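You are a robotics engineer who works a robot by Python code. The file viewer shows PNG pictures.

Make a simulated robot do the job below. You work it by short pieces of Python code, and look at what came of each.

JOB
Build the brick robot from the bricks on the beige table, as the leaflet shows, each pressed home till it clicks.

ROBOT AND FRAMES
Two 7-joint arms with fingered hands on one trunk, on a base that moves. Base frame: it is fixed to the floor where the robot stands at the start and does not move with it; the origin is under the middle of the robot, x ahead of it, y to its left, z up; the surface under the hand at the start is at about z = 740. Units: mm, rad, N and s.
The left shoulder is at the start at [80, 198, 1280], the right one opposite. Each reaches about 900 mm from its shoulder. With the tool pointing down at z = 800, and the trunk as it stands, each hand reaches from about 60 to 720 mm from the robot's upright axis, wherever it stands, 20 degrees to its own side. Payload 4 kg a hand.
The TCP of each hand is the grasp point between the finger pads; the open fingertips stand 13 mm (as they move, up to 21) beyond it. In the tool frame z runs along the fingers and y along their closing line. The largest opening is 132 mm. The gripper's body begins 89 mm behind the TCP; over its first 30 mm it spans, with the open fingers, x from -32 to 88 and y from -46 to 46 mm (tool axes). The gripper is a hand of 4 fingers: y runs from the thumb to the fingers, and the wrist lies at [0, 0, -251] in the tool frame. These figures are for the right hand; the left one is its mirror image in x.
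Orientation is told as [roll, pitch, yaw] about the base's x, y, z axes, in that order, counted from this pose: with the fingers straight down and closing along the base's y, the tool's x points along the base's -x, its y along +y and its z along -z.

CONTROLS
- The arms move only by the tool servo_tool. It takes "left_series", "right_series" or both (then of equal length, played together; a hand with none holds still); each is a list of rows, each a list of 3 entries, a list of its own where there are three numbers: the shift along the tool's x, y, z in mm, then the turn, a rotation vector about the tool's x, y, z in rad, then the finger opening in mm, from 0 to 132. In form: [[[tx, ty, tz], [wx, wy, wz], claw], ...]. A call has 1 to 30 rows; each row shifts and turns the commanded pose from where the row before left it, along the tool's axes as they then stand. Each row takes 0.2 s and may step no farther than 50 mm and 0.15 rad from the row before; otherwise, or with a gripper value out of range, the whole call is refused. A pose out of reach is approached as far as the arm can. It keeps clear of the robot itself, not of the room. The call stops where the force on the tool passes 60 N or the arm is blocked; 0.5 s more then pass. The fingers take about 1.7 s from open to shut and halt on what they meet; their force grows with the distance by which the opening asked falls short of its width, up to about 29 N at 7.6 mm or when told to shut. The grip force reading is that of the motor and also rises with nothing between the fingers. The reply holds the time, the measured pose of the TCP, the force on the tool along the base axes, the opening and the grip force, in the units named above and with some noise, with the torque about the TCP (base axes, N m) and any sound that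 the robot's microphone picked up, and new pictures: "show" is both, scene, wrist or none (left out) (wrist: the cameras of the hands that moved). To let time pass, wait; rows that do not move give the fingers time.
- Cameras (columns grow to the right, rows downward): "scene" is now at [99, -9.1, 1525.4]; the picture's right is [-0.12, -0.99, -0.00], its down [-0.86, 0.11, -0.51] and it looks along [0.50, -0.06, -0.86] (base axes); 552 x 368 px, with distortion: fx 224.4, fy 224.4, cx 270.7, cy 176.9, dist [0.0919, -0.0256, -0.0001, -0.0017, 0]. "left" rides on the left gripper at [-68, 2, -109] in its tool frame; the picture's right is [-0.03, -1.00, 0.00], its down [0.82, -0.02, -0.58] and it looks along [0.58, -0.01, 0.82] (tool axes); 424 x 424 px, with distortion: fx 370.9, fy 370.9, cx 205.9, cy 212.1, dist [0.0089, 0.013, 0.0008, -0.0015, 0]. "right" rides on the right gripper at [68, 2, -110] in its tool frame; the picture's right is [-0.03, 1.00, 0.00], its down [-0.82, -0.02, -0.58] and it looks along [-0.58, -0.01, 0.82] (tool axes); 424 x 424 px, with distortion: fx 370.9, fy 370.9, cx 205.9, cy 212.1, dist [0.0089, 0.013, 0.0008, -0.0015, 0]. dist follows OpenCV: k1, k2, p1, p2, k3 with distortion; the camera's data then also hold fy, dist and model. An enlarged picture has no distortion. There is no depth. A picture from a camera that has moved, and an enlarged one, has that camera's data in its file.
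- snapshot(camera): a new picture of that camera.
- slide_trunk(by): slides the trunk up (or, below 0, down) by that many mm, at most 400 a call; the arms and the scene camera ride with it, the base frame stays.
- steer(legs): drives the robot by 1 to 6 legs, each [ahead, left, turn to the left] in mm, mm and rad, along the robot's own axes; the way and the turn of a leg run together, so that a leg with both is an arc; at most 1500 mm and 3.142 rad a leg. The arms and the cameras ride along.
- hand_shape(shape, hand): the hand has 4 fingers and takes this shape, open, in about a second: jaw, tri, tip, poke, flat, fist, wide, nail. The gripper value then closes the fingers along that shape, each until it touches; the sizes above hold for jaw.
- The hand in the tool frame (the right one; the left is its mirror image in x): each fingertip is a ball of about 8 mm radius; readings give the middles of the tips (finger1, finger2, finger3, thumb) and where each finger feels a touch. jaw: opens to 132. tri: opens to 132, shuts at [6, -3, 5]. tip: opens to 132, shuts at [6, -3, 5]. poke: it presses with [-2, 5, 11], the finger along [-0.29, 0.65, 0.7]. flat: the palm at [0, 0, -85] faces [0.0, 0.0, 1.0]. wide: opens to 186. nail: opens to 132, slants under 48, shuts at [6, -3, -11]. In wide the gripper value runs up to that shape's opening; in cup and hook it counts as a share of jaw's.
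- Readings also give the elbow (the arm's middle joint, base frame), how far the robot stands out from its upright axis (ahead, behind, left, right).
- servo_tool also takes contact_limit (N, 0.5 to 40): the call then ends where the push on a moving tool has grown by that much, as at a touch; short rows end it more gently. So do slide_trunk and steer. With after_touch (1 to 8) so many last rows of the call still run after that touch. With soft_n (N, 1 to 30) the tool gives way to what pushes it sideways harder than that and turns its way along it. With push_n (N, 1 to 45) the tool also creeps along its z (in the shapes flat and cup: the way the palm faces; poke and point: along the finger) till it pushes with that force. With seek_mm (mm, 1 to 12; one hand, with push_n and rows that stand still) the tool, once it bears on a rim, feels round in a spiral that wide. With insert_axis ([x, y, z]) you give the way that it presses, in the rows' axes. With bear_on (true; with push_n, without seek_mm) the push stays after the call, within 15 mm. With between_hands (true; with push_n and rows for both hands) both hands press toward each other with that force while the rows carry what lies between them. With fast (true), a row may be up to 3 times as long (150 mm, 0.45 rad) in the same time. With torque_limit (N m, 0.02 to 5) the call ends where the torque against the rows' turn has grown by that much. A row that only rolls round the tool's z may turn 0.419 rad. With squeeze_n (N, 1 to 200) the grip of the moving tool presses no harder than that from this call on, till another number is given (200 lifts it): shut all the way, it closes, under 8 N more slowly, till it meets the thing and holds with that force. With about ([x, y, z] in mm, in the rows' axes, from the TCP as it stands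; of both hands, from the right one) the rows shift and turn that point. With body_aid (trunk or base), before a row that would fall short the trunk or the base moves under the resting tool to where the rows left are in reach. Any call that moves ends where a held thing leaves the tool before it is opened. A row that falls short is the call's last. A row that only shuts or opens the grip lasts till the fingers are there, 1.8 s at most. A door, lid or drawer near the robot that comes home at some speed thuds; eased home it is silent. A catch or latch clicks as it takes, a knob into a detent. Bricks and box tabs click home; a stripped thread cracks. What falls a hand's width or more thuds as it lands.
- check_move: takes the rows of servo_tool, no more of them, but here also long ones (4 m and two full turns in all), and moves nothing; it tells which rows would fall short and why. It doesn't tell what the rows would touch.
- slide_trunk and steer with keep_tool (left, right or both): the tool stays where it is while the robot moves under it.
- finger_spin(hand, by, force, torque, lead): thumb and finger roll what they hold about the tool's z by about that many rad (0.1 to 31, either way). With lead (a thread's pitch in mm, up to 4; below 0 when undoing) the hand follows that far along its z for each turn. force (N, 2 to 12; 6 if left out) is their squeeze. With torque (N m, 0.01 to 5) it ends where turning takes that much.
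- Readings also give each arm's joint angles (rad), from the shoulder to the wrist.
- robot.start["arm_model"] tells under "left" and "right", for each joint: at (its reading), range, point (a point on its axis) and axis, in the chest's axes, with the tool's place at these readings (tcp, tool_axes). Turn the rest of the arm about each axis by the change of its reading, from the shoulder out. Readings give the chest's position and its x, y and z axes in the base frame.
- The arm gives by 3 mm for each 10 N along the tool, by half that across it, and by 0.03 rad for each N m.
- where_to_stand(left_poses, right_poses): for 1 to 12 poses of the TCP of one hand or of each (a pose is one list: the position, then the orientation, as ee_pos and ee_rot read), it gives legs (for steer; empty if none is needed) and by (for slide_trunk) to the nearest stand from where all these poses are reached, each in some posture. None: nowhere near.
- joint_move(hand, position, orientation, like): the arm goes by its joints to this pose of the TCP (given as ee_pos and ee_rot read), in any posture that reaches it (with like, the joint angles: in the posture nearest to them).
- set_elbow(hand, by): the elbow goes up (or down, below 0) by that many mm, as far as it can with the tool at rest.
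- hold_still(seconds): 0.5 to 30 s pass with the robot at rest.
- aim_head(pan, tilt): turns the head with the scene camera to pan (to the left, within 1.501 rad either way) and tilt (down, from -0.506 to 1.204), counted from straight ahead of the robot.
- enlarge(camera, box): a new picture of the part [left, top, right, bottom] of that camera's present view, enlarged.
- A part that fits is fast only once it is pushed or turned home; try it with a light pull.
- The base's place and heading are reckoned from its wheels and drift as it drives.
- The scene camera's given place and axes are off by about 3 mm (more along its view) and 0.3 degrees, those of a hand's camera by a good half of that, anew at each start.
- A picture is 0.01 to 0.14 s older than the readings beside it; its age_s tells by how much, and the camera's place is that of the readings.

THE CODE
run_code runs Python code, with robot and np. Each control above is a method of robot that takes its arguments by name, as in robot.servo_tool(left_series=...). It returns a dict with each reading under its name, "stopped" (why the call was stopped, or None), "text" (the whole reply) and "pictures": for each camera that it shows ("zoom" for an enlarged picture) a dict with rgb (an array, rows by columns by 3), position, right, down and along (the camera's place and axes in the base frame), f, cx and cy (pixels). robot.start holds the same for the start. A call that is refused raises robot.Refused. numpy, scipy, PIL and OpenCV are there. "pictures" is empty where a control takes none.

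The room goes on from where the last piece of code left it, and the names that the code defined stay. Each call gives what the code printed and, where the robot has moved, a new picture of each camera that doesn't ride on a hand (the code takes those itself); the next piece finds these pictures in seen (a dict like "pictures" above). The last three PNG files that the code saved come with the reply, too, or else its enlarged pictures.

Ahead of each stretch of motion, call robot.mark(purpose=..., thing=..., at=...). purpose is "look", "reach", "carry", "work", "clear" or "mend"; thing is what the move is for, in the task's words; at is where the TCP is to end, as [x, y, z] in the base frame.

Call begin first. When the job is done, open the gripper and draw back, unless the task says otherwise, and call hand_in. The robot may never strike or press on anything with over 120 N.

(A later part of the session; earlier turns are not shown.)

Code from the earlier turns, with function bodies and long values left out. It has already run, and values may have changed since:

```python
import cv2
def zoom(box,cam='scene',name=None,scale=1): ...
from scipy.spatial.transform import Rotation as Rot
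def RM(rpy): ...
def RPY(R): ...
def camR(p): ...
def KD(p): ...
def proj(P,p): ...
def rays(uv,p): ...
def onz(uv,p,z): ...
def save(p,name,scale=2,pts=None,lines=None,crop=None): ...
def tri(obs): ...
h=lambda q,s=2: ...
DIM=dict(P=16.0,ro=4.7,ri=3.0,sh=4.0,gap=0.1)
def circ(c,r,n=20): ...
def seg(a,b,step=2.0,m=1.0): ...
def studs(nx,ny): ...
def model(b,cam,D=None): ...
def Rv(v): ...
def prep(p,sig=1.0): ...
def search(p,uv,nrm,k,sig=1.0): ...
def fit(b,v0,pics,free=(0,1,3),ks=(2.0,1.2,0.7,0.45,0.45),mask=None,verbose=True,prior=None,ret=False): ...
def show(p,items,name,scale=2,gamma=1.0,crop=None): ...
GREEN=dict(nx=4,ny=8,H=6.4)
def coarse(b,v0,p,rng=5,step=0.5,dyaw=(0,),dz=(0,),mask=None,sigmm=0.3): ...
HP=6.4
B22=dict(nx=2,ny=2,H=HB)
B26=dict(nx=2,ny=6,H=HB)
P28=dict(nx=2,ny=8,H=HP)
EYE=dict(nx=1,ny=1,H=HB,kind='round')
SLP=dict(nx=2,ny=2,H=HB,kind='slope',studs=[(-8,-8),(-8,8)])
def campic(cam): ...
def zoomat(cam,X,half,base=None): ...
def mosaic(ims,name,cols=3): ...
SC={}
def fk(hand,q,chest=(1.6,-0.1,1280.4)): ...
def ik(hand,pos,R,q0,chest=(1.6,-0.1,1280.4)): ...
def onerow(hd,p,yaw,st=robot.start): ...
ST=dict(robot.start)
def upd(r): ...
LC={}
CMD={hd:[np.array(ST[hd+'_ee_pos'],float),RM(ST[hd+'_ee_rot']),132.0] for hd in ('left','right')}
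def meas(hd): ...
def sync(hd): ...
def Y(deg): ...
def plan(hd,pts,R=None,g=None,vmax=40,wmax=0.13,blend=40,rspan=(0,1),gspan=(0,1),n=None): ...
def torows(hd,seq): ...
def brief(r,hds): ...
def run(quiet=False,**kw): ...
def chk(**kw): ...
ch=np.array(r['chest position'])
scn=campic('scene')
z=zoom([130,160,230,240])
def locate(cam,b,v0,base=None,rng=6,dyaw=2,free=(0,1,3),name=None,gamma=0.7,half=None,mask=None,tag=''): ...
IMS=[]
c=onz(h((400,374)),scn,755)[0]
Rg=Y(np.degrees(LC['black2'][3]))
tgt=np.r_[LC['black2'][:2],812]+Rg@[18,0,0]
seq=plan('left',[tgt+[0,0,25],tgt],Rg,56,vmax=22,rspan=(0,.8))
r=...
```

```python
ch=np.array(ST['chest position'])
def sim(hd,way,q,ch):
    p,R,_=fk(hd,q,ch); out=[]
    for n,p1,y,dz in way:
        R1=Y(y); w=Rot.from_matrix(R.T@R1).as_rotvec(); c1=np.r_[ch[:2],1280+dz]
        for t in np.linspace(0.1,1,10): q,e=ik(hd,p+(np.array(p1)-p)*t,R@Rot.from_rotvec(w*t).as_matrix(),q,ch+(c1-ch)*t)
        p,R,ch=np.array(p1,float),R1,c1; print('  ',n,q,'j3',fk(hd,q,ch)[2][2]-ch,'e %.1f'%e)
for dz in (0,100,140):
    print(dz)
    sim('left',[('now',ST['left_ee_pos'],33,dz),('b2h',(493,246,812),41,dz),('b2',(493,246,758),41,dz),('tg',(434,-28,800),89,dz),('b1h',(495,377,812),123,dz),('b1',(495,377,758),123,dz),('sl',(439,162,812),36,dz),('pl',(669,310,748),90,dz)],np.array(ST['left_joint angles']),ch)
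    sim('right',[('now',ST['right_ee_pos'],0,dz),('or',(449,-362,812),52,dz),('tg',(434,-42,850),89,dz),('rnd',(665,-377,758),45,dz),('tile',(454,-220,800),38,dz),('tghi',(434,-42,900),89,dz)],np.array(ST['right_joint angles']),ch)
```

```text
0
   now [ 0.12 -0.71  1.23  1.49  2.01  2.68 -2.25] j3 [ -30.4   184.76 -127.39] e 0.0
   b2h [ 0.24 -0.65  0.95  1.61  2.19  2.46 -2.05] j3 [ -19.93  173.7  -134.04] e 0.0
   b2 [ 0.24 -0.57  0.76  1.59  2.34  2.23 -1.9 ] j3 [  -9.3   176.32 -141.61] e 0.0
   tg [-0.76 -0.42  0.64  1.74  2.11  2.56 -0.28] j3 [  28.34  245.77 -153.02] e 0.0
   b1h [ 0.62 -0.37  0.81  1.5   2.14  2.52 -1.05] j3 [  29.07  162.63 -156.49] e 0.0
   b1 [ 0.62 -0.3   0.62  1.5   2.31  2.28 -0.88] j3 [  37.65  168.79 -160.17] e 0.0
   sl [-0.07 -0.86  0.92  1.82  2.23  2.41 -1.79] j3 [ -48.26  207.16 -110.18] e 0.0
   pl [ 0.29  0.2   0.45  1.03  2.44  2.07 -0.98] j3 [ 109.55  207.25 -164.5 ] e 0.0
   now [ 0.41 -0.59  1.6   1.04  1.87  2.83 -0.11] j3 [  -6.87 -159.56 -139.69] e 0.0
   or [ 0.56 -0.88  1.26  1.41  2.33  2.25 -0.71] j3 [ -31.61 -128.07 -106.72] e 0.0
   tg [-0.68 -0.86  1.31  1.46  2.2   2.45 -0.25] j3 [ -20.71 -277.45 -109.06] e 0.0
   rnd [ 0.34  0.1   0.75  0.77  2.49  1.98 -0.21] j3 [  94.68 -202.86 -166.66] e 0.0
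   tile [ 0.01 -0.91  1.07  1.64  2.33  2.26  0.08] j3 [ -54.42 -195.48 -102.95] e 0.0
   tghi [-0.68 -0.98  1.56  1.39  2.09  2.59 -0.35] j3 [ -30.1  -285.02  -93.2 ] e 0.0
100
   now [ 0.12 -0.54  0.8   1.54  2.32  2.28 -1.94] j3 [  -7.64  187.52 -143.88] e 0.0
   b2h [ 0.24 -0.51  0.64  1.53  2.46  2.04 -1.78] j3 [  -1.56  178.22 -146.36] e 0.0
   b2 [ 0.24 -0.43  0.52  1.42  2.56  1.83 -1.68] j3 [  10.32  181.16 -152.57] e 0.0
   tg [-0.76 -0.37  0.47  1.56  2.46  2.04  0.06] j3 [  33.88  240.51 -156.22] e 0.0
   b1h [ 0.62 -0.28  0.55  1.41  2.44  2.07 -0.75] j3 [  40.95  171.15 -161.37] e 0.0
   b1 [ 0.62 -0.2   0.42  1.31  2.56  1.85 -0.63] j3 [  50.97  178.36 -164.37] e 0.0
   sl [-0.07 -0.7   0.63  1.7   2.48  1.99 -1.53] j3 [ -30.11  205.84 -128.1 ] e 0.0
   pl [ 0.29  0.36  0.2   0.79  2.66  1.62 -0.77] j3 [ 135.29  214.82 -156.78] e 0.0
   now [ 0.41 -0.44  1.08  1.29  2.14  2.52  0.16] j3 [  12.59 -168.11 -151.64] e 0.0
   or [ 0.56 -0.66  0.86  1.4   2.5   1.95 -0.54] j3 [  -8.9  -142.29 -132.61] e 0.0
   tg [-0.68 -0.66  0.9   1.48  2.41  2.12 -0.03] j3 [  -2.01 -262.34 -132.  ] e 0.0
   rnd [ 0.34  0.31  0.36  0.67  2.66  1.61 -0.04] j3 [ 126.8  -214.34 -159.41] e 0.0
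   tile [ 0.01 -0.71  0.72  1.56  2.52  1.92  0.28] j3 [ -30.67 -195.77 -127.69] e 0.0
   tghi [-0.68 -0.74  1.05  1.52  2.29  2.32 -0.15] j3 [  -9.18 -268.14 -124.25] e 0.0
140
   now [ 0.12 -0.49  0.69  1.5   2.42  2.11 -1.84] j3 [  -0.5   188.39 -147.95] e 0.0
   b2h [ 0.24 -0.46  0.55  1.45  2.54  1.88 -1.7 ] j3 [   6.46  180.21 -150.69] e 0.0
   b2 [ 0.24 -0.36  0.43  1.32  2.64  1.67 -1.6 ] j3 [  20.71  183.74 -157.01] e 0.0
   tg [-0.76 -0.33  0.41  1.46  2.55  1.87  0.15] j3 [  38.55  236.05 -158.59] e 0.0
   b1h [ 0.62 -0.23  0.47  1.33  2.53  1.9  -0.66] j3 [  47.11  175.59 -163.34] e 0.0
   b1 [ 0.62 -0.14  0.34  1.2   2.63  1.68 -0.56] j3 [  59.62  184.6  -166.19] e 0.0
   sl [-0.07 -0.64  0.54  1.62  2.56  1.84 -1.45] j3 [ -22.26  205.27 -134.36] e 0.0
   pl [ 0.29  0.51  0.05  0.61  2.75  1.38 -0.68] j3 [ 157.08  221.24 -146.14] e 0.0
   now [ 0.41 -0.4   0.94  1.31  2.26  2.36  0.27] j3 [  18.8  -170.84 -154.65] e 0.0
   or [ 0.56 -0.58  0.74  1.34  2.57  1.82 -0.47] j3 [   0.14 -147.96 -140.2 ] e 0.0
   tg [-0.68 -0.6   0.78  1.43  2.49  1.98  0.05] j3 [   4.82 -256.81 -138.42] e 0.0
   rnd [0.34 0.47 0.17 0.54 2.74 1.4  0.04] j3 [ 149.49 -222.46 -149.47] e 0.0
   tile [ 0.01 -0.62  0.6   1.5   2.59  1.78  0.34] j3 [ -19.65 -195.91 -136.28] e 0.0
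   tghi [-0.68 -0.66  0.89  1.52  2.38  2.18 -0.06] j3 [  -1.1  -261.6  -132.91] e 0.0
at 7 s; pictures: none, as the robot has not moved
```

```python
robot.mark(purpose='reach',thing='black 2x2 brick',at=[*tgt[:2],758])
r=upd(robot.slide_trunk(by=110,keep_tool='both')); brief(r,('left','right')); print(r['left_joint angles'],r['right_joint angles'],r['chest position'])
sync('left'); sync('right')
seq=plan('left',[tgt+[0,0,20],tgt],Rg,56,vmax=25,rspan=(0,.8))
if not r['stopped'] and chk(left=seq):
    r=run(left=seq); print(r['left_fingertips'],r['left_joint angles'])
    lp=campic('left'); save(lp,'b.png',2)
```

```text
left t 8.8 pos [513.9, 213.9, 867.7] rot [ 0.23  0.06 32.77] F [-0.2, 0.2, -0.2] M [0.0, -0.04, -0.01] w 61.2 gf 0.1 | cmd-meas [-0.7  0.1  1.1]
right t 8.8 pos [544.2, -361.1, 941.0] rot [-0.06  0.06  0.06] F [-0.1, 0.1, -0.2] M [0.04, 0.02, 0.04] w 131.8 gf 0.0 | cmd-meas [-0.6  0.4 -0.1]
   >> None ['right hand out of reach, approached as far as the arm can: row 1', 'stops so far: 2']
[0.124, -0.733, 1.267, 1.461, 2.037, 2.648, -2.225] [0.415, -0.599, 1.621, 1.026, 1.887, 2.819, -0.099] [140.2, -21.4, 1278.5]
check: every row is in reach
left t 9.9 pos [514.0, 216.1, 866.2] rot [ 0.17 -0.06 33.06] F [0.3, -0.5, -0.6] M [0.03, -0.02, 0.0] w 55.7 gf 0.1 | cmd-meas [-21.39  29.8  -54.2 ]
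   >> stopped in row 2 (left hand): the arm was blocked (arm near the robot's body); the commanded pose is now the measured one ["left joints allow a turn about the tool's z of: [0.175, -5.411]", 'stops so far: 3', "stopped in row 2 (left hand): the arm was blocked (arm near the robot's body); the commanded pose is now the measured one"]
[[-18.0, 36.2, 5.3], [17.8, 35.5, 4.4], [18.7, -35.7, 3.9], [-18.1, -35.6, 4.8]] [0.127, -0.716, 1.237, 1.489, 1.993, 2.697, -2.269]
at 10 s; pictures: scene, b.png
```

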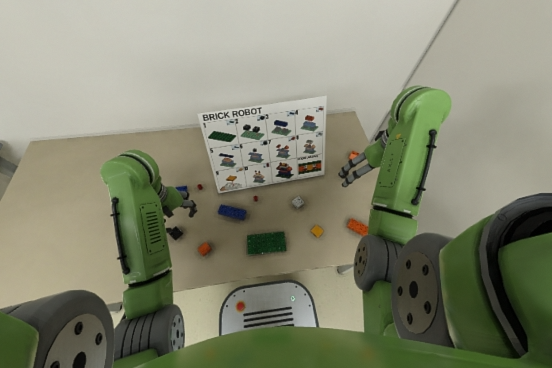

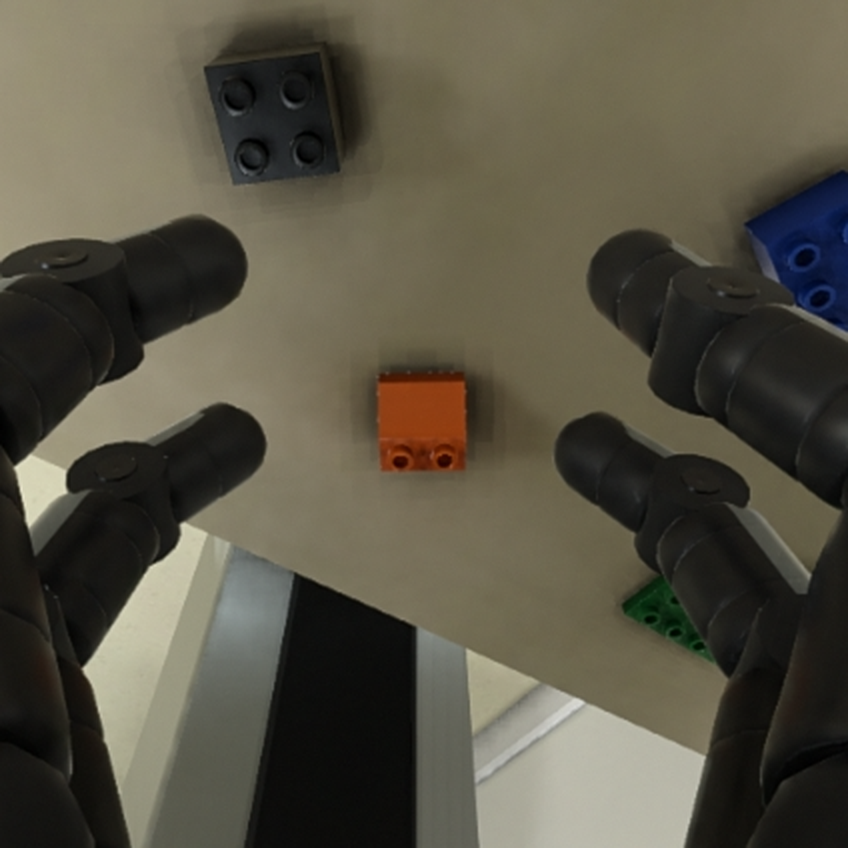

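```python
robot.mark(purpose='mend',thing='left arm posture, for the black 2x2 brick',at=list(ST['left_ee_pos']))
r=upd(robot.slide_trunk(by=110,keep_tool='left')); brief(r,('left','right')); print(r['left_joint angles'],r['right_joint angles'],r['chest position'])
sync('left'); sync('right')
print(fk('left',r['left_joint angles'],np.zeros(3))[2][2])
```

```text
left t 12.2 pos [514.1, 216.2, 865.7] rot [ 0.17 -0.06 33.06] F [0.3, -1.1, 0.4] M [-0.01, 0.02, 0.03] w 55.6 gf 0.2 | cmd-meas [-0.1 -0.1  0.5]
right t 12.2 pos [544.9, -360.8, 1050.6] rot [-0.06  0.06  0.06] F [-0.7, 0.1, -0.1] M [0.0, -0.01, 0.0] w 131.8 gf 0.1 | cmd-meas [  -0.7   -0.3 -109.6]
   >> None ['stops so far: 3']
[0.127, -0.534, 0.782, 1.55, 2.325, 2.26, -1.936] [0.414, -0.616, 1.679, 0.981, 1.906, 2.798, -0.08] [140.6, -20.1, 1381.5]
[  -6.55  187.25 -144.5 ]
at 12 s; pictures: scene
```

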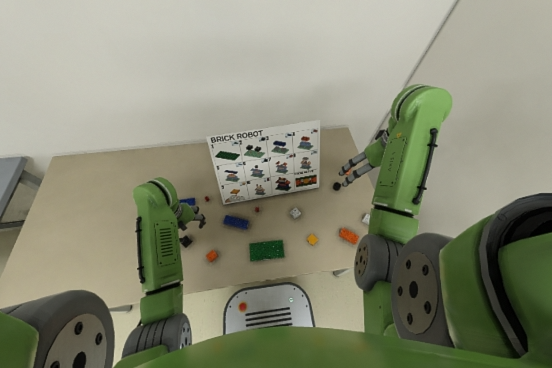

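```python
robot.mark(purpose='reach',thing='black 2x2 brick',at=[506,258,760])
Rg=Y(41.5+45); tgt=np.array([506,258.5,803.])
seq=plan('left',[tgt+[0,0,25],tgt],Rg,36,vmax=25,rspan=(0,.9))
if chk(left=seq):
    r=run(left=seq); print(r['left_fingertips'],r['left_joint angles'],r['chest position'])
    lp=campic('left'); save(lp,'b.png',2)
```

```text
check: every row is in reach
left t 15.3 pos [505.3, 257.2, 804.6] rot [-0.06 -0.06 86.34] F [-0.1, -0.4, -0.6] M [-0.02, -0.01, 0.0] w 36.1 gf 0.1 | cmd-meas [ 0.7  1.3 -1.6]
   >> None ["left joints allow a turn about the tool's z of: [2.094, -4.014]", 'stops so far: 3']
[[-17.9, 26.0, 4.8], [17.8, 26.1, 4.9], [17.9, -25.9, 5.4], [-17.6, -26.1, 5.7]] [0.274, -0.41, 0.525, 1.545, 2.463, 2.033, -1.018] [140.4, -20.0, 1381.5]
at 15 s; pictures: scene, b.png
```

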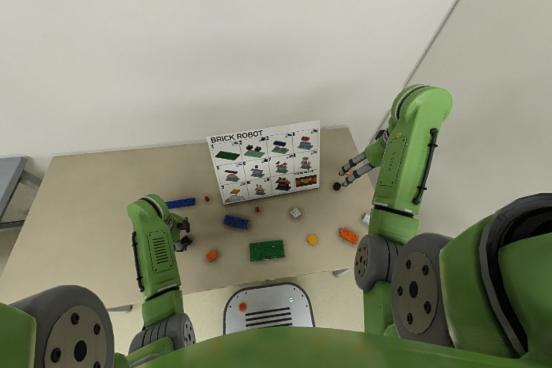

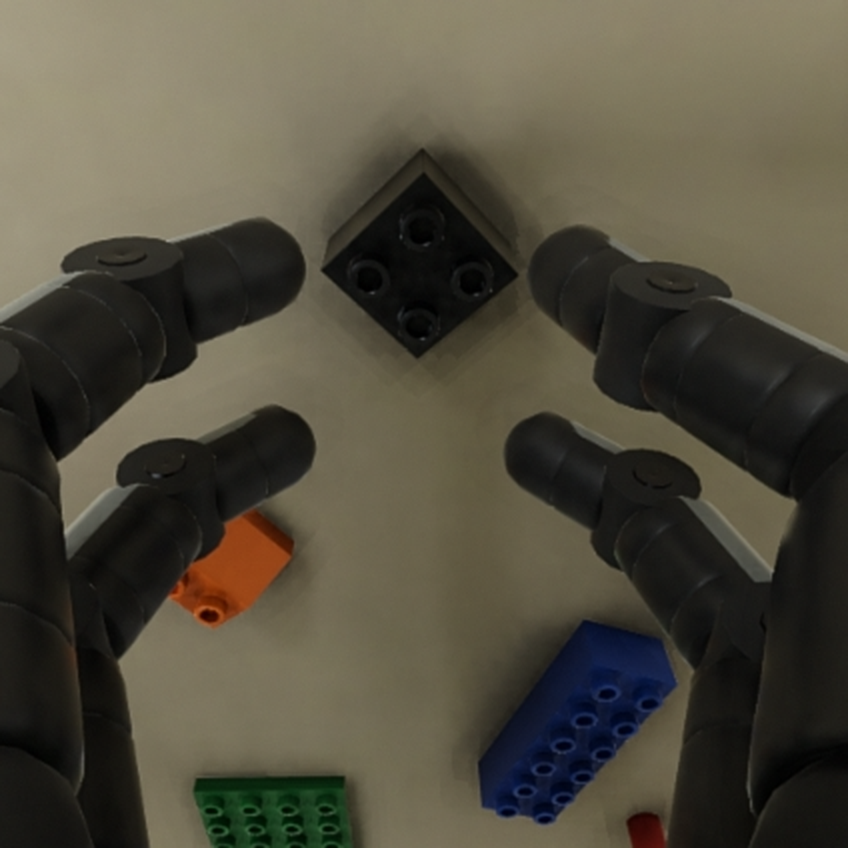

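```python
IMS=[]
v=locate('left',B22,LC['black2'],lp,free=(0,1,2,3),tag='black2',gamma=0.5)
v6=locate('left',B22,v,lp,rng=0.5,dyaw=0,free=(0,1,2,3,4,5),tag='black2 6dof',gamma=0.5)
vb=locate('left',B26,LC['blue6'],lp,free=(0,1,2,3),tag='blue6')
p,R=meas('left'); print('brick in tool',R.T@(v[:3]-p)); print('cam in tool',R.T@(lp['position']-p),camR(lp)@R)
for i in range(3):
    q=campic('left'); print(q['position'],q['along'])
tips=np.array(ST['left_fingertips'])@R.T+p
L=[]
for t in tips:
    d=t-lp['position']; d/=np.linalg.norm(d); a=np.cross(d,[1,0,0]); a/=np.linalg.norm(a); b=np.cross(d,a)
    L.append(proj([t+8*(a*np.cos(x)+b*np.sin(x)) for x in np.linspace(0,2*np.pi,30)],lp))
save(lp,'b.png',4,lines=L,crop=(90,80,330,270)); mosaic(IMS,'a.png')
scn=campic('scene'); IMS=[]
c=onz([(181,203)],scn,750)[0]; print(c)
SC['plate']=locate('scene',P28,[c[0],c[1],743,0],scn,rng=14,dyaw=10,tag='plate',name='c.png')
```

```text
left black2 fit [507.45 257.47 737.7 ] deg [41.33  0.    0.  ] n 252 / 277 med 0.048 inl 0.95
left black2 6dof fit [507.42 257.32 737.67] deg [41.29 -0.26  0.33] n 241 / 277 med 0.042 inl 0.92
left blue6 fit [557.23  66.21 738.26] deg [157.95   0.     0.  ] n 383 / 664 med 0.062 inl 0.92
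brick in tool [-0.34 -2.06 66.9 ]
cam in tool [ -68.74    1.57 -108.03] [[-0.03 -1.   -0.  ]
 [ 0.82 -0.02 -0.58]
 [ 0.58 -0.02  0.82]]
[508.  325.8 912.7] [-0.02 -0.58 -0.82]
[508.  325.8 912.7] [-0.02 -0.58 -0.82]
[508.  325.8 912.7] [-0.02 -0.58 -0.82]
[669.62 294.99 750.  ]
scene plate fit [670. 304. 743.] deg [2.3 0.  0. ] n 590 / 883 med 0.053 inl 0.88
at 15 s; pictures: b.png, a.png, c.png
```

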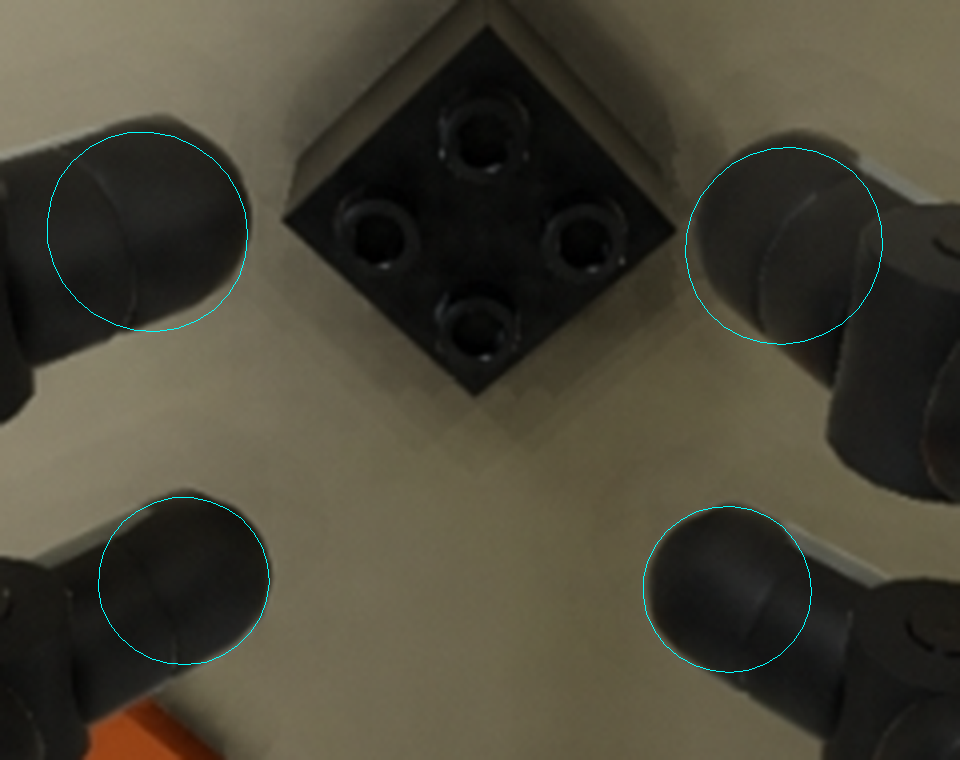

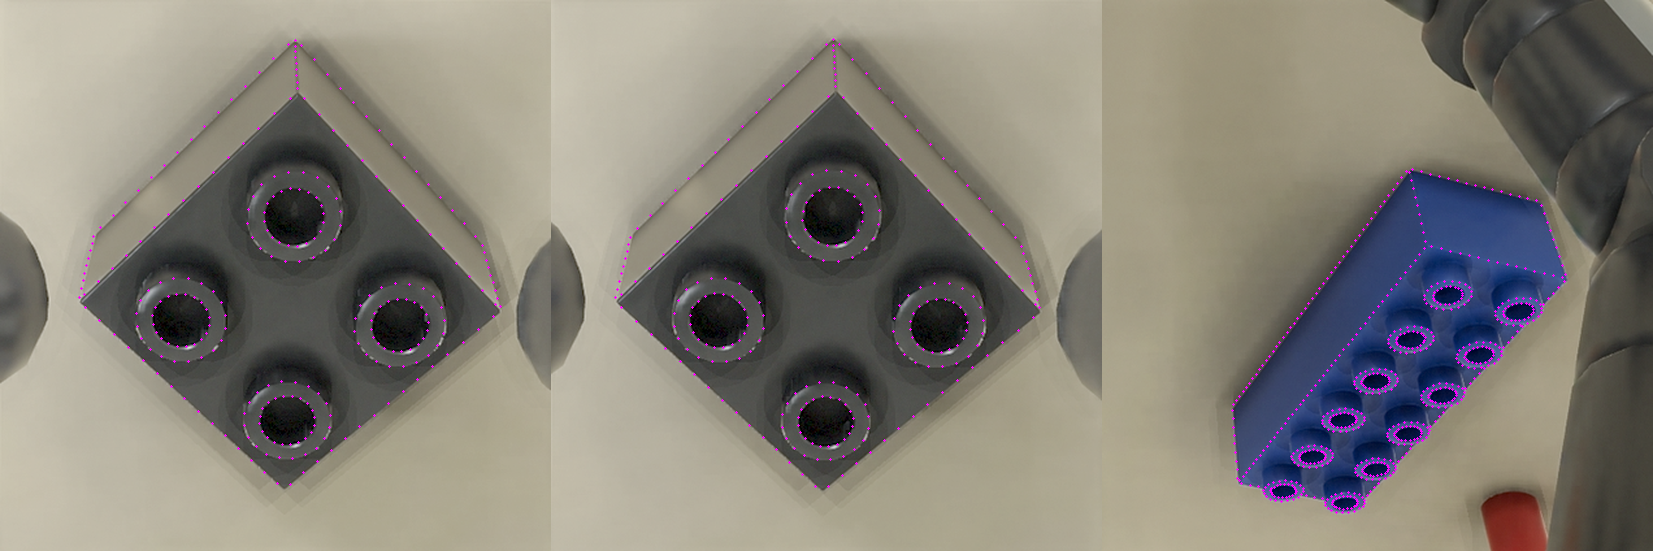

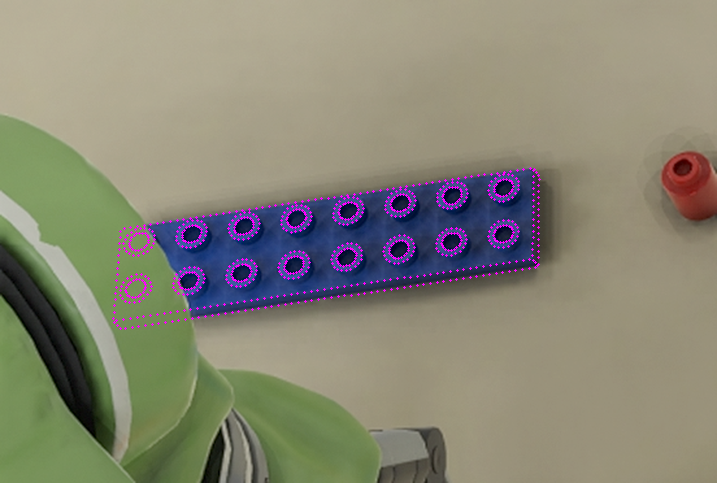

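```python
MNT={'left':[],'right':[]}
def look(hd):
    q=campic(hd); p,R=meas(hd); MNT[hd].append((R.T@(q['position']-p),camR(q)@R)); return q
def toolpose(hd,q):
    t=np.mean([m[0] for m in MNT[hd]],0); M=Rot.from_matrix(np.array([m[1] for m in MNT[hd]])).mean().as_matrix()
    R=camR(q).T@M; return q['position']-R@t,R
lp=look('left')
def hold(hd,g,n=1): p,R,_=CMD[hd]; return [(p.copy(),R.copy(),g)]*n
p,R=meas('left'); d=np.r_[v[:2]-p[:2],v[2]+20-p[2]]; tgt=CMD['left'][0]+d*[.8,.8,1]; print(tgt)
seq=plan('left',[np.r_[tgt[:2],tgt[2]+22],tgt],Y(41.3+45),36,vmax=16,blend=10)
r=run(left=seq,contact_limit=None) if False else run(left=seq)
if not r['stopped']:
    lp=look('left'); save(lp,'a.png',2)
    r=run(left=hold('left',0,1)); print(r['left_fingertips'])
    lp=look('left'); save(lp,'b.png',2); print(r['text'])
```

```text
[507.72 258.72 756.1 ]
left t 16.8 pos [506.0, 259.0, 756.4] rot [-0.06 -0.06 86.34] F [0.3, 0.0, 0.2] M [0.0, -0.01, 0.04] w 36.1 gf 0.0 | cmd-meas [ 1.72 -0.28 -0.3 ]
   >> None ["left joints allow a turn about the tool's z of: [2.094, -3.84]", 'stops so far: 3']
left t 18.5 pos [506.0, 259.1, 756.5] rot [-0.06 -0.06 86.34] F [0.3, -0.6, -0.4] M [-0.01, 0.01, 0.01] w 10.7 gf 28.9 | cmd-meas [ 1.72 -0.38 -0.4 ]
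   >> None ['left_touch: [[-14.9, 7.2, 5.8], [14.3, 8.4, 9.7], [15.0, -6.2, 8.2], [-16.8, -4.8, 2.8]]', "left joints allow a turn about the tool's z of: [2.094, -3.84]", 'stops so far: 3']
[[-18.4, 11.3, 4.2], [18.0, 10.8, 3.7], [18.2, -10.2, 4.0], [-20.1, -6.8, 3.3]]
time_s: 18.5
left_ee_pos: [506.0, 259.1, 756.5]
left_ee_rot: [-0.001, -0.001, 1.507]
left_contact_force: [0.3, -0.6, -0.4]
left_mean force: [0.12, -0.15, 0.06]
left_moment: [-0.01, 0.01, 0.01]
left_gripper_width: 10.7
left_gripper_force: 28.9
left_shape: tip
left_fingertips: [[-18.4, 11.3, 4.2], [18.0, 10.8, 3.7], [18.2, -10.2, 4.0], [-20.1, -6.8, 3.3]]
left_touch: [[-14.9, 7.2, 5.8], [14.3, 8.4, 9.7], [15.0, -6.2, 8.2], [-16.8, -4.8, 2.8]]
left_joint angles: [0.278, -0.337, 0.415, 1.447, 2.56, 1.84, -0.92]
left_elbow: [211.9, 175.8, 1058.6]
right_ee_pos: [544.6, -360.7, 1051.0]
right_ee_rot: [-0.001, 0.001, 0.001]
right_contact_force: [-0.1, 0.4, 0.1]
right_mean force: [-0.26, -0.14, -0.19]
right_moment: [-0.02, 0.0, 0.01]
right_gripper_width: 131.8
right_gripper_force: 0.1
right_shape: jaw
right_fingertips: [[17.9, 73.8, 4.9], [-18.3, 74.0, 4.1], [-18.1, -73.4, 4.6], [18.5, -73.8, 5.1]]
right_joint angles: [0.415, -0.618, 1.681, 0.981, 1.906, 2.798, -0.08]
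right_elbow: [280.2, -243.4, 1193.3]
left joints allow a turn about the tool's z of: [2.094, -3.84]
trunk travel left (down, up): [-794.0, 46.0]
robot x, y, heading: [135.4, -18.3, 0.004]
stands out: [456.0, 275.0, 374.0, 423.0]
chest position: [140.5, -20.0, 1381.5]
chest axes: [[1.0, -0.0006, -0.0013], [0.0006, 1.0, 0.0001], [0.0013, -0.0001, 1.0]]
head pan, tilt: [-0.124, 1.038]
stops so far: 3
at 18 s; pictures: scene, a.png, b.png
```

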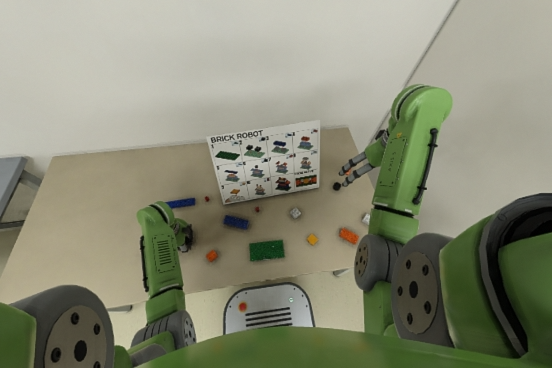

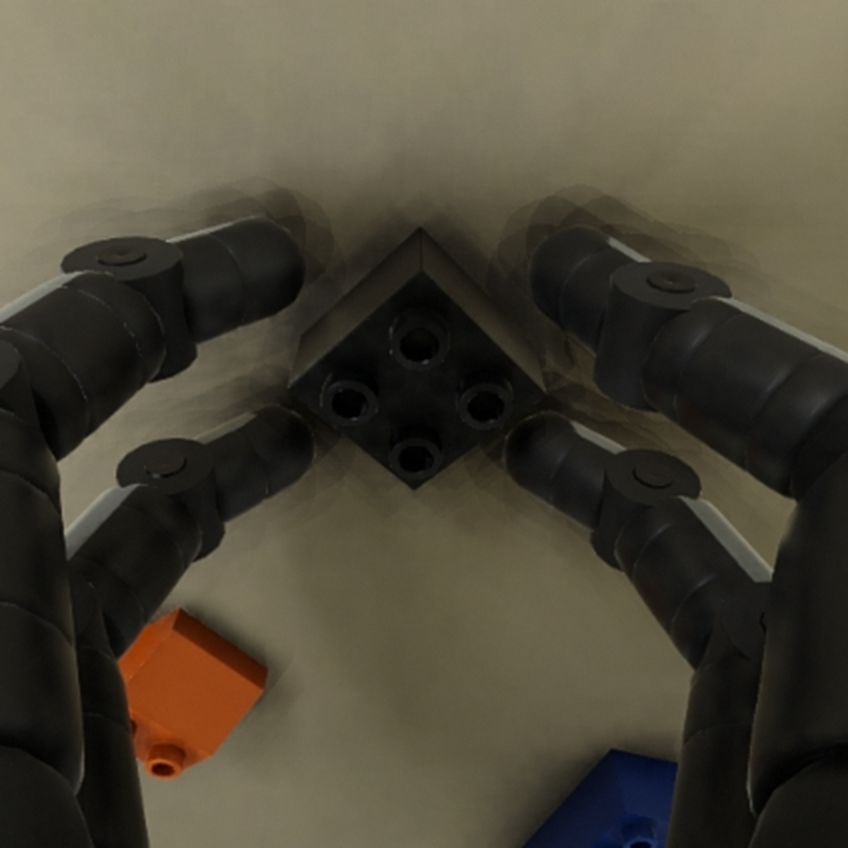

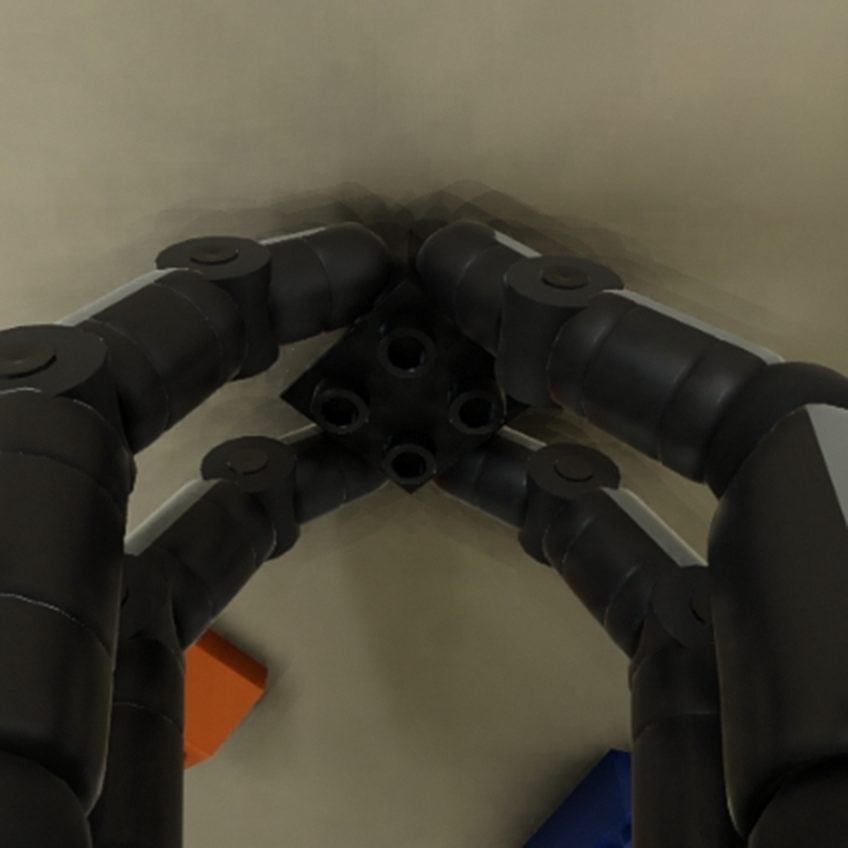

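```python
def T4(p,R): T=np.eye(4); T[:3,:3]=R; T[:3,3]=p; return T
def Tv(v): return T4(v[:3],Rv(v))
def vT(T): e=Rot.from_matrix(T[:3,:3]).as_euler('xyz'); return np.r_[T[:3,3],e[2],e[0],e[1]]
def fingermask(hd,base,rad=9.5):
    p,R=toolpose(hd,base); pts=[]
    for t in np.array(ST[hd+'_fingertips']):
        s=np.sign(t[1]) if abs(t[1])>1 else 1
        for u in np.linspace(0,1,8): pts.append((t+u*np.array([0,s*FL[0],-FL[1]]),rad+2.0*u))
        k=t+np.array([0,s*FL[0],-FL[1]])
        for u in np.linspace(0,1,8): pts.append((k+u*np.array([0,s*FL[2],-FL[3]]),rad+2.5))
    C=np.array([R@q+p for q,_ in pts]); RR=np.array([r_ for _,r_ in pts])
    def m(P,uv,pic):
        d=rays(uv,pic); w=C-pic['position']; t=d@w.T; dist=np.sqrt(np.maximum((w**2).sum(1)[None]-t**2,0))
        return ~(dist<RR[None]).any(1)
    m.C=C; m.RR=RR
    return m
FL=[16,17,17,24]
TOP=lambda b:{**b,'bottom':False,'vert':False}
IMS=[]
v0=v.copy()
vh=locate('left',TOP(B22),v0,lp,rng=3,free=(0,1,2,3),gamma=0.5,half=27)
z=zoomat('left',vh[:3]+[0,0,19],25,lp)
for i in range(2):
    z=zoomat('left',vh[:3]+[0,0,19],25,lp); vh=fit(TOP(B22),vh,[z],free=range(6),ks=(.8,.5,.4,.4))
show(z,[(B22,vh)],'a.png',2,gamma=0.5)
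fm=fingermask('left',lp); L=[]
for t,rr in zip(fm.C,fm.RR):
    d=t-lp['position']; d/=np.linalg.norm(d); a=np.cross(d,[1,0,0]); a/=np.linalg.norm(a); b=np.cross(d,a)
    L.append(proj([t+rr*(a*np.cos(x)+b*np.sin(x)) for x in np.linspace(0,2*np.pi,30)],lp))
save(lp,'b.png',2,lines=L)
p,R=toolpose('left',lp); print(p,R.T@(vh[:3]-p),np.degrees(RPY(R)))
```

```text
left  fit [505.05 256.84 740.1 ] deg [42.23  0.    0.  ] n 154 / 220 med 0.091 inl 0.82
fit [505.92 257.82 740.65] deg [43.58 -0.35 -2.68] n 185 / 218 med 0.031 inl 0.94
fit [505.93 257.83 740.64] deg [43.58 -0.35 -2.7 ] n 189 / 218 med 0.041 inl 0.93
[505.85 258.6  756.8 ] [ 0.78 -0.1  16.16] [-0.1  -0.06 86.35]
at 18 s; pictures: a.png, b.png
```

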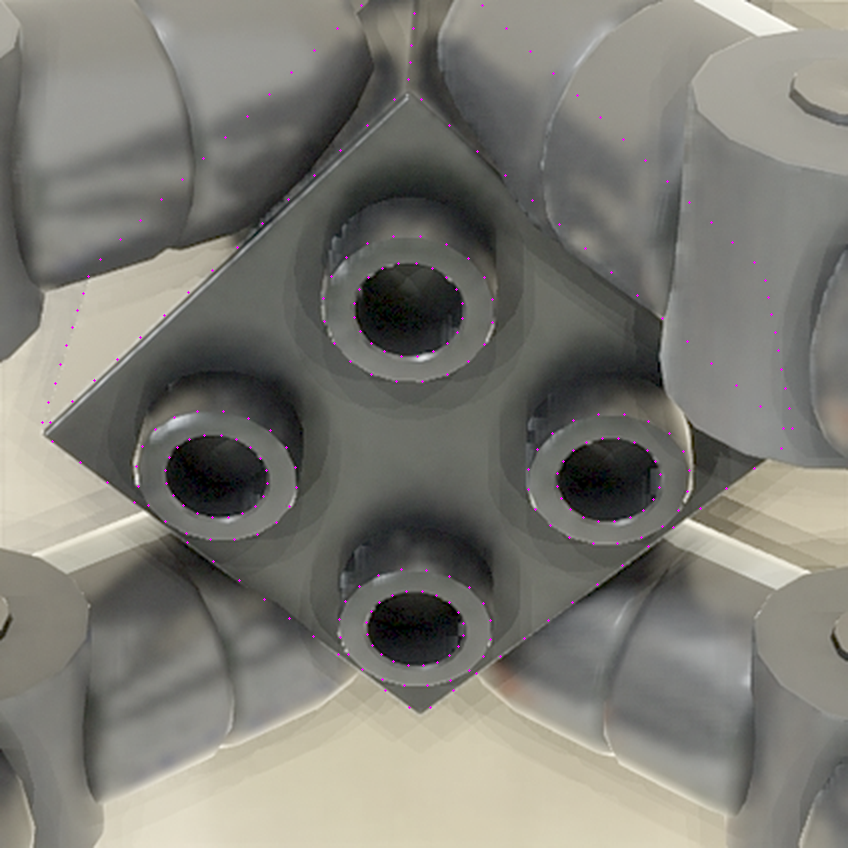

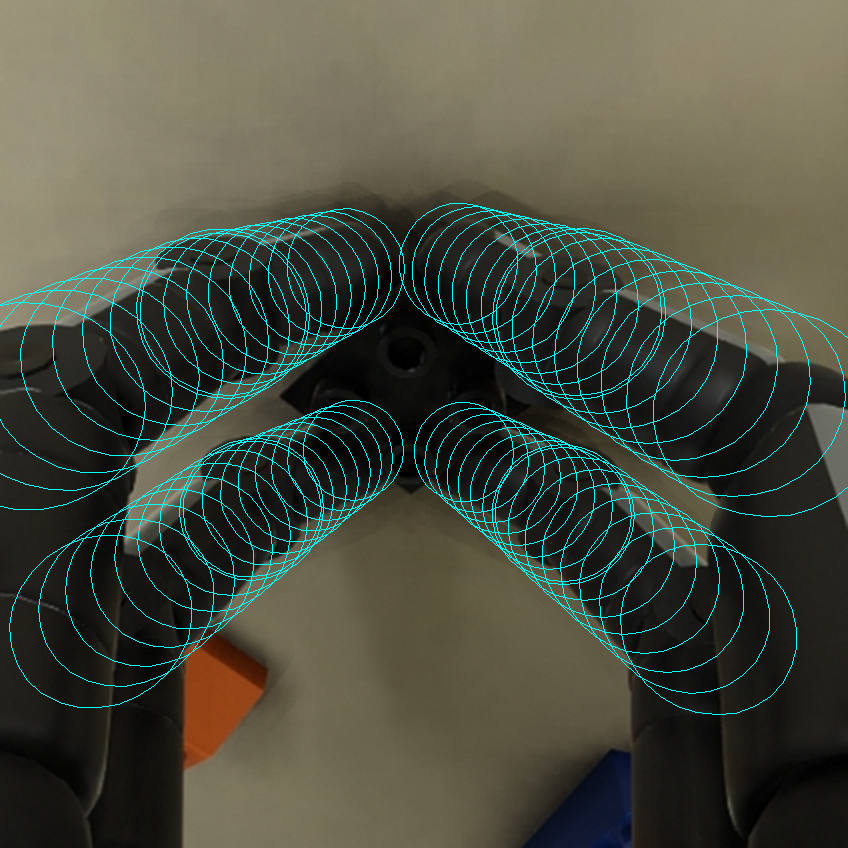

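```python
INH={}
def setinh(hd,vh,base): INH[hd]=np.linalg.inv(T4(*toolpose(hd,base)))@Tv(vh)
def Tz(a,p=(0,0,0)): return T4(np.array(p,float),Rot.from_euler('z',a).as_matrix())
def goal(hd,Tb,yawdeg,sym=90):
    best=None
    for k in range(0,360,sym):
        T=Tb@Tz(np.radians(k))@np.linalg.inv(INH[hd]); e=abs((np.degrees(RPY(T[:3,:3])[2])-yawdeg+180)%360-180)
        if best is None or e<best[0]: best=(e,T)
    return best[1]
setinh('left',vh,lp)
G=np.array([434.3,-42.5,738.3,np.radians(-1.1),0,0])
Tb=Tv(G)@Tz(0,(0,32,HP)); T=goal('left',Tb,134); print(T[:3,3],np.degrees(RPY(T[:3,:3])))
hov=T[:3,3]+[0,0,16]; p0=CMD['left'][0]
seq=plan('left',[p0+[0,0,62],hov+[0,0,42],hov],T[:3,:3],0,vmax=35,blend=35,rspan=(.1,.85))
robot.mark(purpose='carry',thing='black 2x2 brick (left leg)',at=T[:3,3].tolist())
if chk(left=seq):
    r=run(left=seq); print(r['left_fingertips'],r['left_joint angles'])
    lp=look('left'); save(lp,'b.png',2)
```

```text
[434.42  -9.26 760.82] [  1.99   1.68 131.71]
check: every row is in reach
left t 21.6 pos [430.6, -10.9, 778.1] rot [  2.18   1.49 131.67] F [-0.8, -0.3, 0.0] M [0.02, 0.01, 0.01] w 8.7 gf 29.0 | cmd-meas [ 3.82  1.64 -1.28]
   >> None ['left_touch: [[-14.3, 7.5, 6.6], [14.0, 7.4, 8.8], [15.4, -8.0, 7.9], [-17.0, -3.9, 5.2]]', "left joints allow a turn about the tool's z of: [3.84, -2.094]", 'stops so far: 3']
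[[-18.4, 10.8, 3.8], [17.3, 10.1, 2.0], [18.2, -10.2, 4.0], [-19.0, -6.1, 3.2]] [-0.689, -0.354, 0.311, 1.648, 2.559, 1.925, 0.792]
at 22 s; pictures: scene, b.png
```

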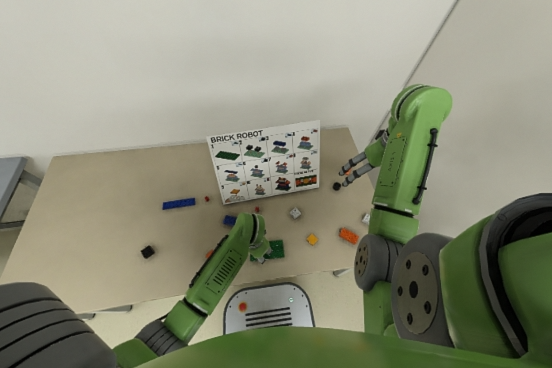

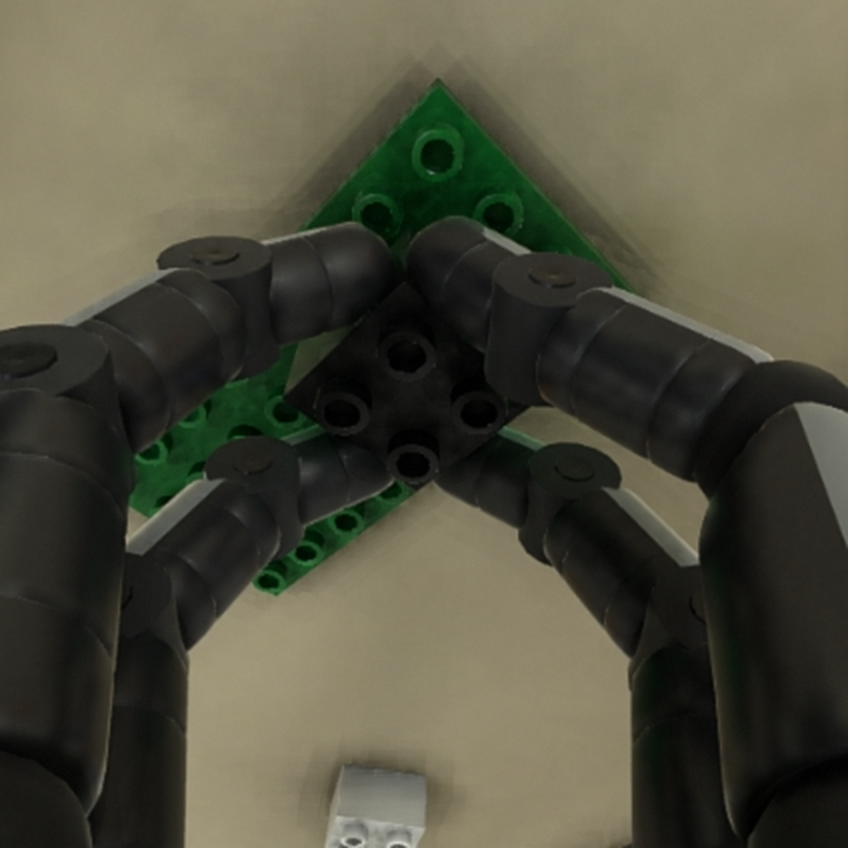

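```python
def brickmask(b,v,grow=1.0):
    a,c=b['nx']*8+grow,b['ny']*8+grow; H=b['H']
    P=[(x,y,z) for x in(-a,a) for y in(-c,c) for z in(-grow,H+grow)]
    for s in b.get('studs',studs(b['nx'],b['ny'])): P+=list(circ((s[0],s[1],H+DIM['sh']+grow),DIM['ro']+grow,8)[0])
    if b.get('kind')=='round': P=P[8:]+list(circ((0,0,-grow),a,16)[0])+list(circ((0,0,H+grow),a,16)[0])
    W=np.array(P)@Rv(v).T+v[:3]
    def m(P,uv,pic):
        hull=cv2.convexHull(proj(W,pic).astype(np.float32))
        return np.array([cv2.pointPolygonTest(hull,(float(x),float(y)),False)<0 for x,y in uv])
    return m
def AND(*ms):
    def m(P,uv,pic):
        o=np.ones(len(uv),bool)
        for k in ms: o&=k(P,uv,pic)
        return o
    return m
def inhand(hd,b,base,half=None,rng=2.5,mask=None,name=None,gamma=0.6,free=range(6),prior=None):
    v=vT(T4(*toolpose(hd,base))@INH[hd]); half=half or b['ny']*8+10
    z=zoomat(hd,v[:3]+[0,0,b['H']],half,base)
    v=coarse(b,v,z,rng=rng,step=0.4,dyaw=np.radians([-2,-1,0,1,2]) if b['nx']>1 else (0,),dz=(-1.5,0,1.5),mask=mask)
    v=fit(b,v,[z],free=free,ks=(1.2,.8,.6,.5),verbose=False,mask=mask,prior=prior)
    z2=zoomat(hd,v[:3]+[0,0,b['H']],half,base)
    print('held',end=' '); v=fit(b,v,[z,z2],free=free,ks=(.5,.4,.4),mask=mask,prior=prior)
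    IMS.append(show(z2,[(b,v)],name,scale=1.3,gamma=gamma)); setinh(hd,v,base); print('   in tool',INH[hd][:3,3]); return v
IMS=[]
vh=inhand('left',TOP(B22),lp)
mk=AND(fingermask('left',lp),brickmask(B22,vh))
zs=[zoom([140,30,330,220],cam='left'),zoom([55,160,215,320],cam='left')]
g=coarse(GREEN,G,lp,rng=5,step=0.5,dyaw=np.radians([-1,0,1]),dz=(-1,0,1),mask=mk)
g=fit(GREEN,g,zs,free=(0,1,2,3),ks=(1.2,.7,.5,.4),mask=mk)
g6=fit(GREEN,g,zs,free=range(6),ks=(.5,.4),mask=mk)
for z in zs: IMS.append(show(z,[(GREEN,g)],None,scale=1.3))
mosaic(IMS,'a.png')
print('held in plate frame',vT(np.linalg.inv(Tv(g))@Tv(vh))*[1,1,1,57.3,57.3,57.3])
```

```text
held fit [430.92  -9.83 760.82] deg [90.53  1.16 -2.3 ] n 359 / 428 med 0.044 inl 0.97
   in tool [-0.18 -0.93 16.32]
fit [435.71 -42.14 738.26] deg [-1.13  0.    0.  ] n 192 / 3110 med 0.048 inl 0.95
fit [435.76 -42.3  738.03] deg [-1.2  -0.37 -0.06] n 188 / 3110 med 0.046 inl 0.94
held in plate frame [-5.43 32.21 22.56 91.67  1.16 -2.3 ]
at 22 s; pictures: a.png
```

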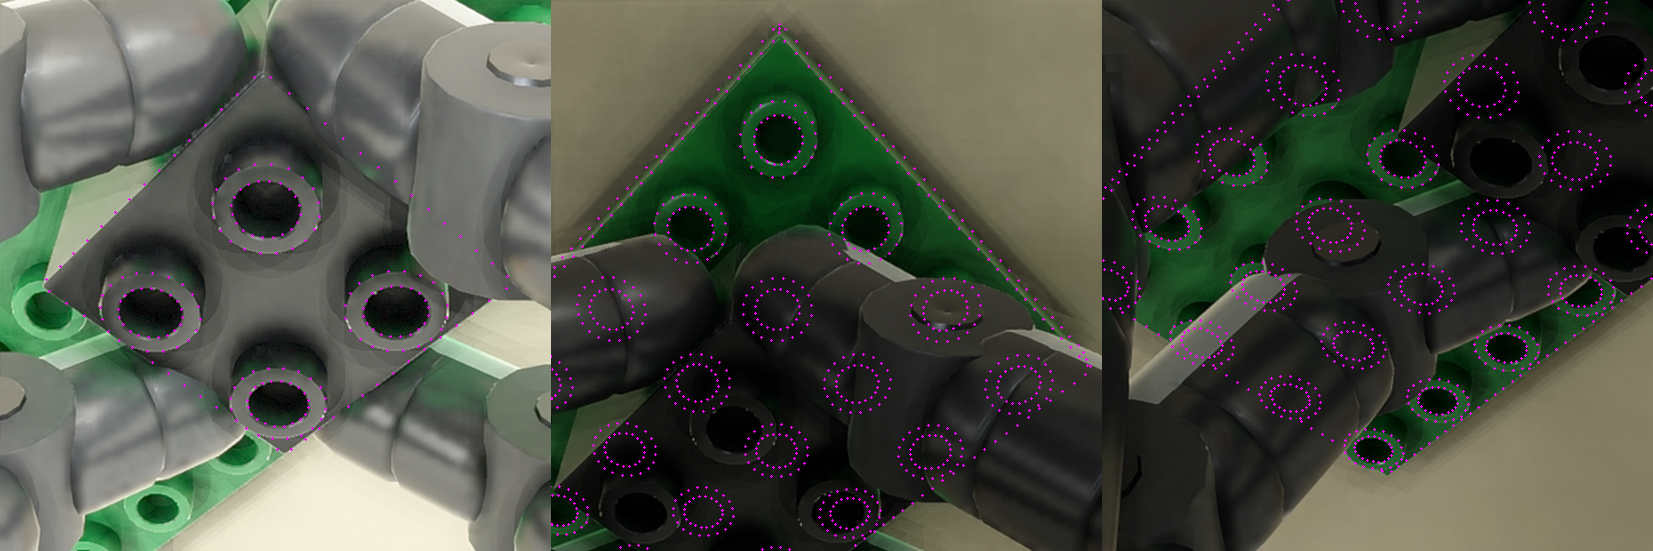

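```python
def toward(hd,base,Tgoal):
    T=T4(CMD[hd][0],CMD[hd][1])@np.linalg.inv(T4(*toolpose(hd,base)))@Tgoal; return T[:3,3],T[:3,:3]
def report(g,vh,off):
    e=vT(np.linalg.inv(Tv(g)@Tz(0,off))@Tv(vh))*[1,1,1,57.296,57.296,57.296]; e[3]=(e[3]+45)%90-45; print('ERR xyz yaw roll pitch',e); return e
G=g.copy()
T=goal('left',Tv(G)@Tz(0,(0,32,HP+7.0)),134); p,R=toward('left',lp,T)
r=run(left=plan('left',[p],R,0,vmax=6)+[(p,R,0)]); print(r['left_fingertips'])
lp=look('left'); IMS=[]
vh=inhand('left',TOP(B22),lp)
mk=AND(fingermask('left',lp),brickmask(B22,vh))
zs=[zoom([140,30,330,220],cam='left'),zoom([45,170,205,330],cam='left')]
g=coarse(GREEN,G,lp,rng=2,step=0.4,mask=mk)
g=fit(GREEN,g,zs,free=(0,1,2,3),ks=(1.2,.7,.5,.4),mask=mk)
for z in zs: IMS.append(show(z,[(GREEN,g)],None,scale=1.3))
mosaic(IMS,'a.png'); e=report(g,vh,(0,32,HP))
```

```text
left t 22.7 pos [437.4, -10.7, 770.5] rot [  2.69   4.3  130.06] F [-0.2, -0.4, 0.2] M [0.0, 0.0, -0.02] w 8.3 gf 29.0 | cmd-meas [ 2.18  1.81 -2.83]
   >> None ['left_touch: [[-15.1, 7.6, 7.4], [13.9, 7.3, 9.3], [15.1, -8.2, 8.4], [-16.6, -5.4, 5.7]]', "left joints allow a turn about the tool's z of: [3.84, -2.094]", 'stops so far: 3']
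[[-18.4, 10.8, 3.8], [17.4, 9.1, 2.3], [18.2, -10.2, 4.0], [-19.0, -6.1, 3.2]]
held fit [437.7  -10.37 753.01] deg [88.81 -0.27  0.42] n 360 / 430 med 0.042 inl 0.96
   in tool [-0.26 -1.05 16.91]
fit [434.33 -41.84 739.44] deg [-1.15  0.    0.  ] n 163 / 3106 med 0.040 inl 0.96
ERR xyz yaw roll pitch [ 2.74 -0.47  7.18 -0.04 -0.27  0.42]
at 23 s; pictures: scene, a.png
```

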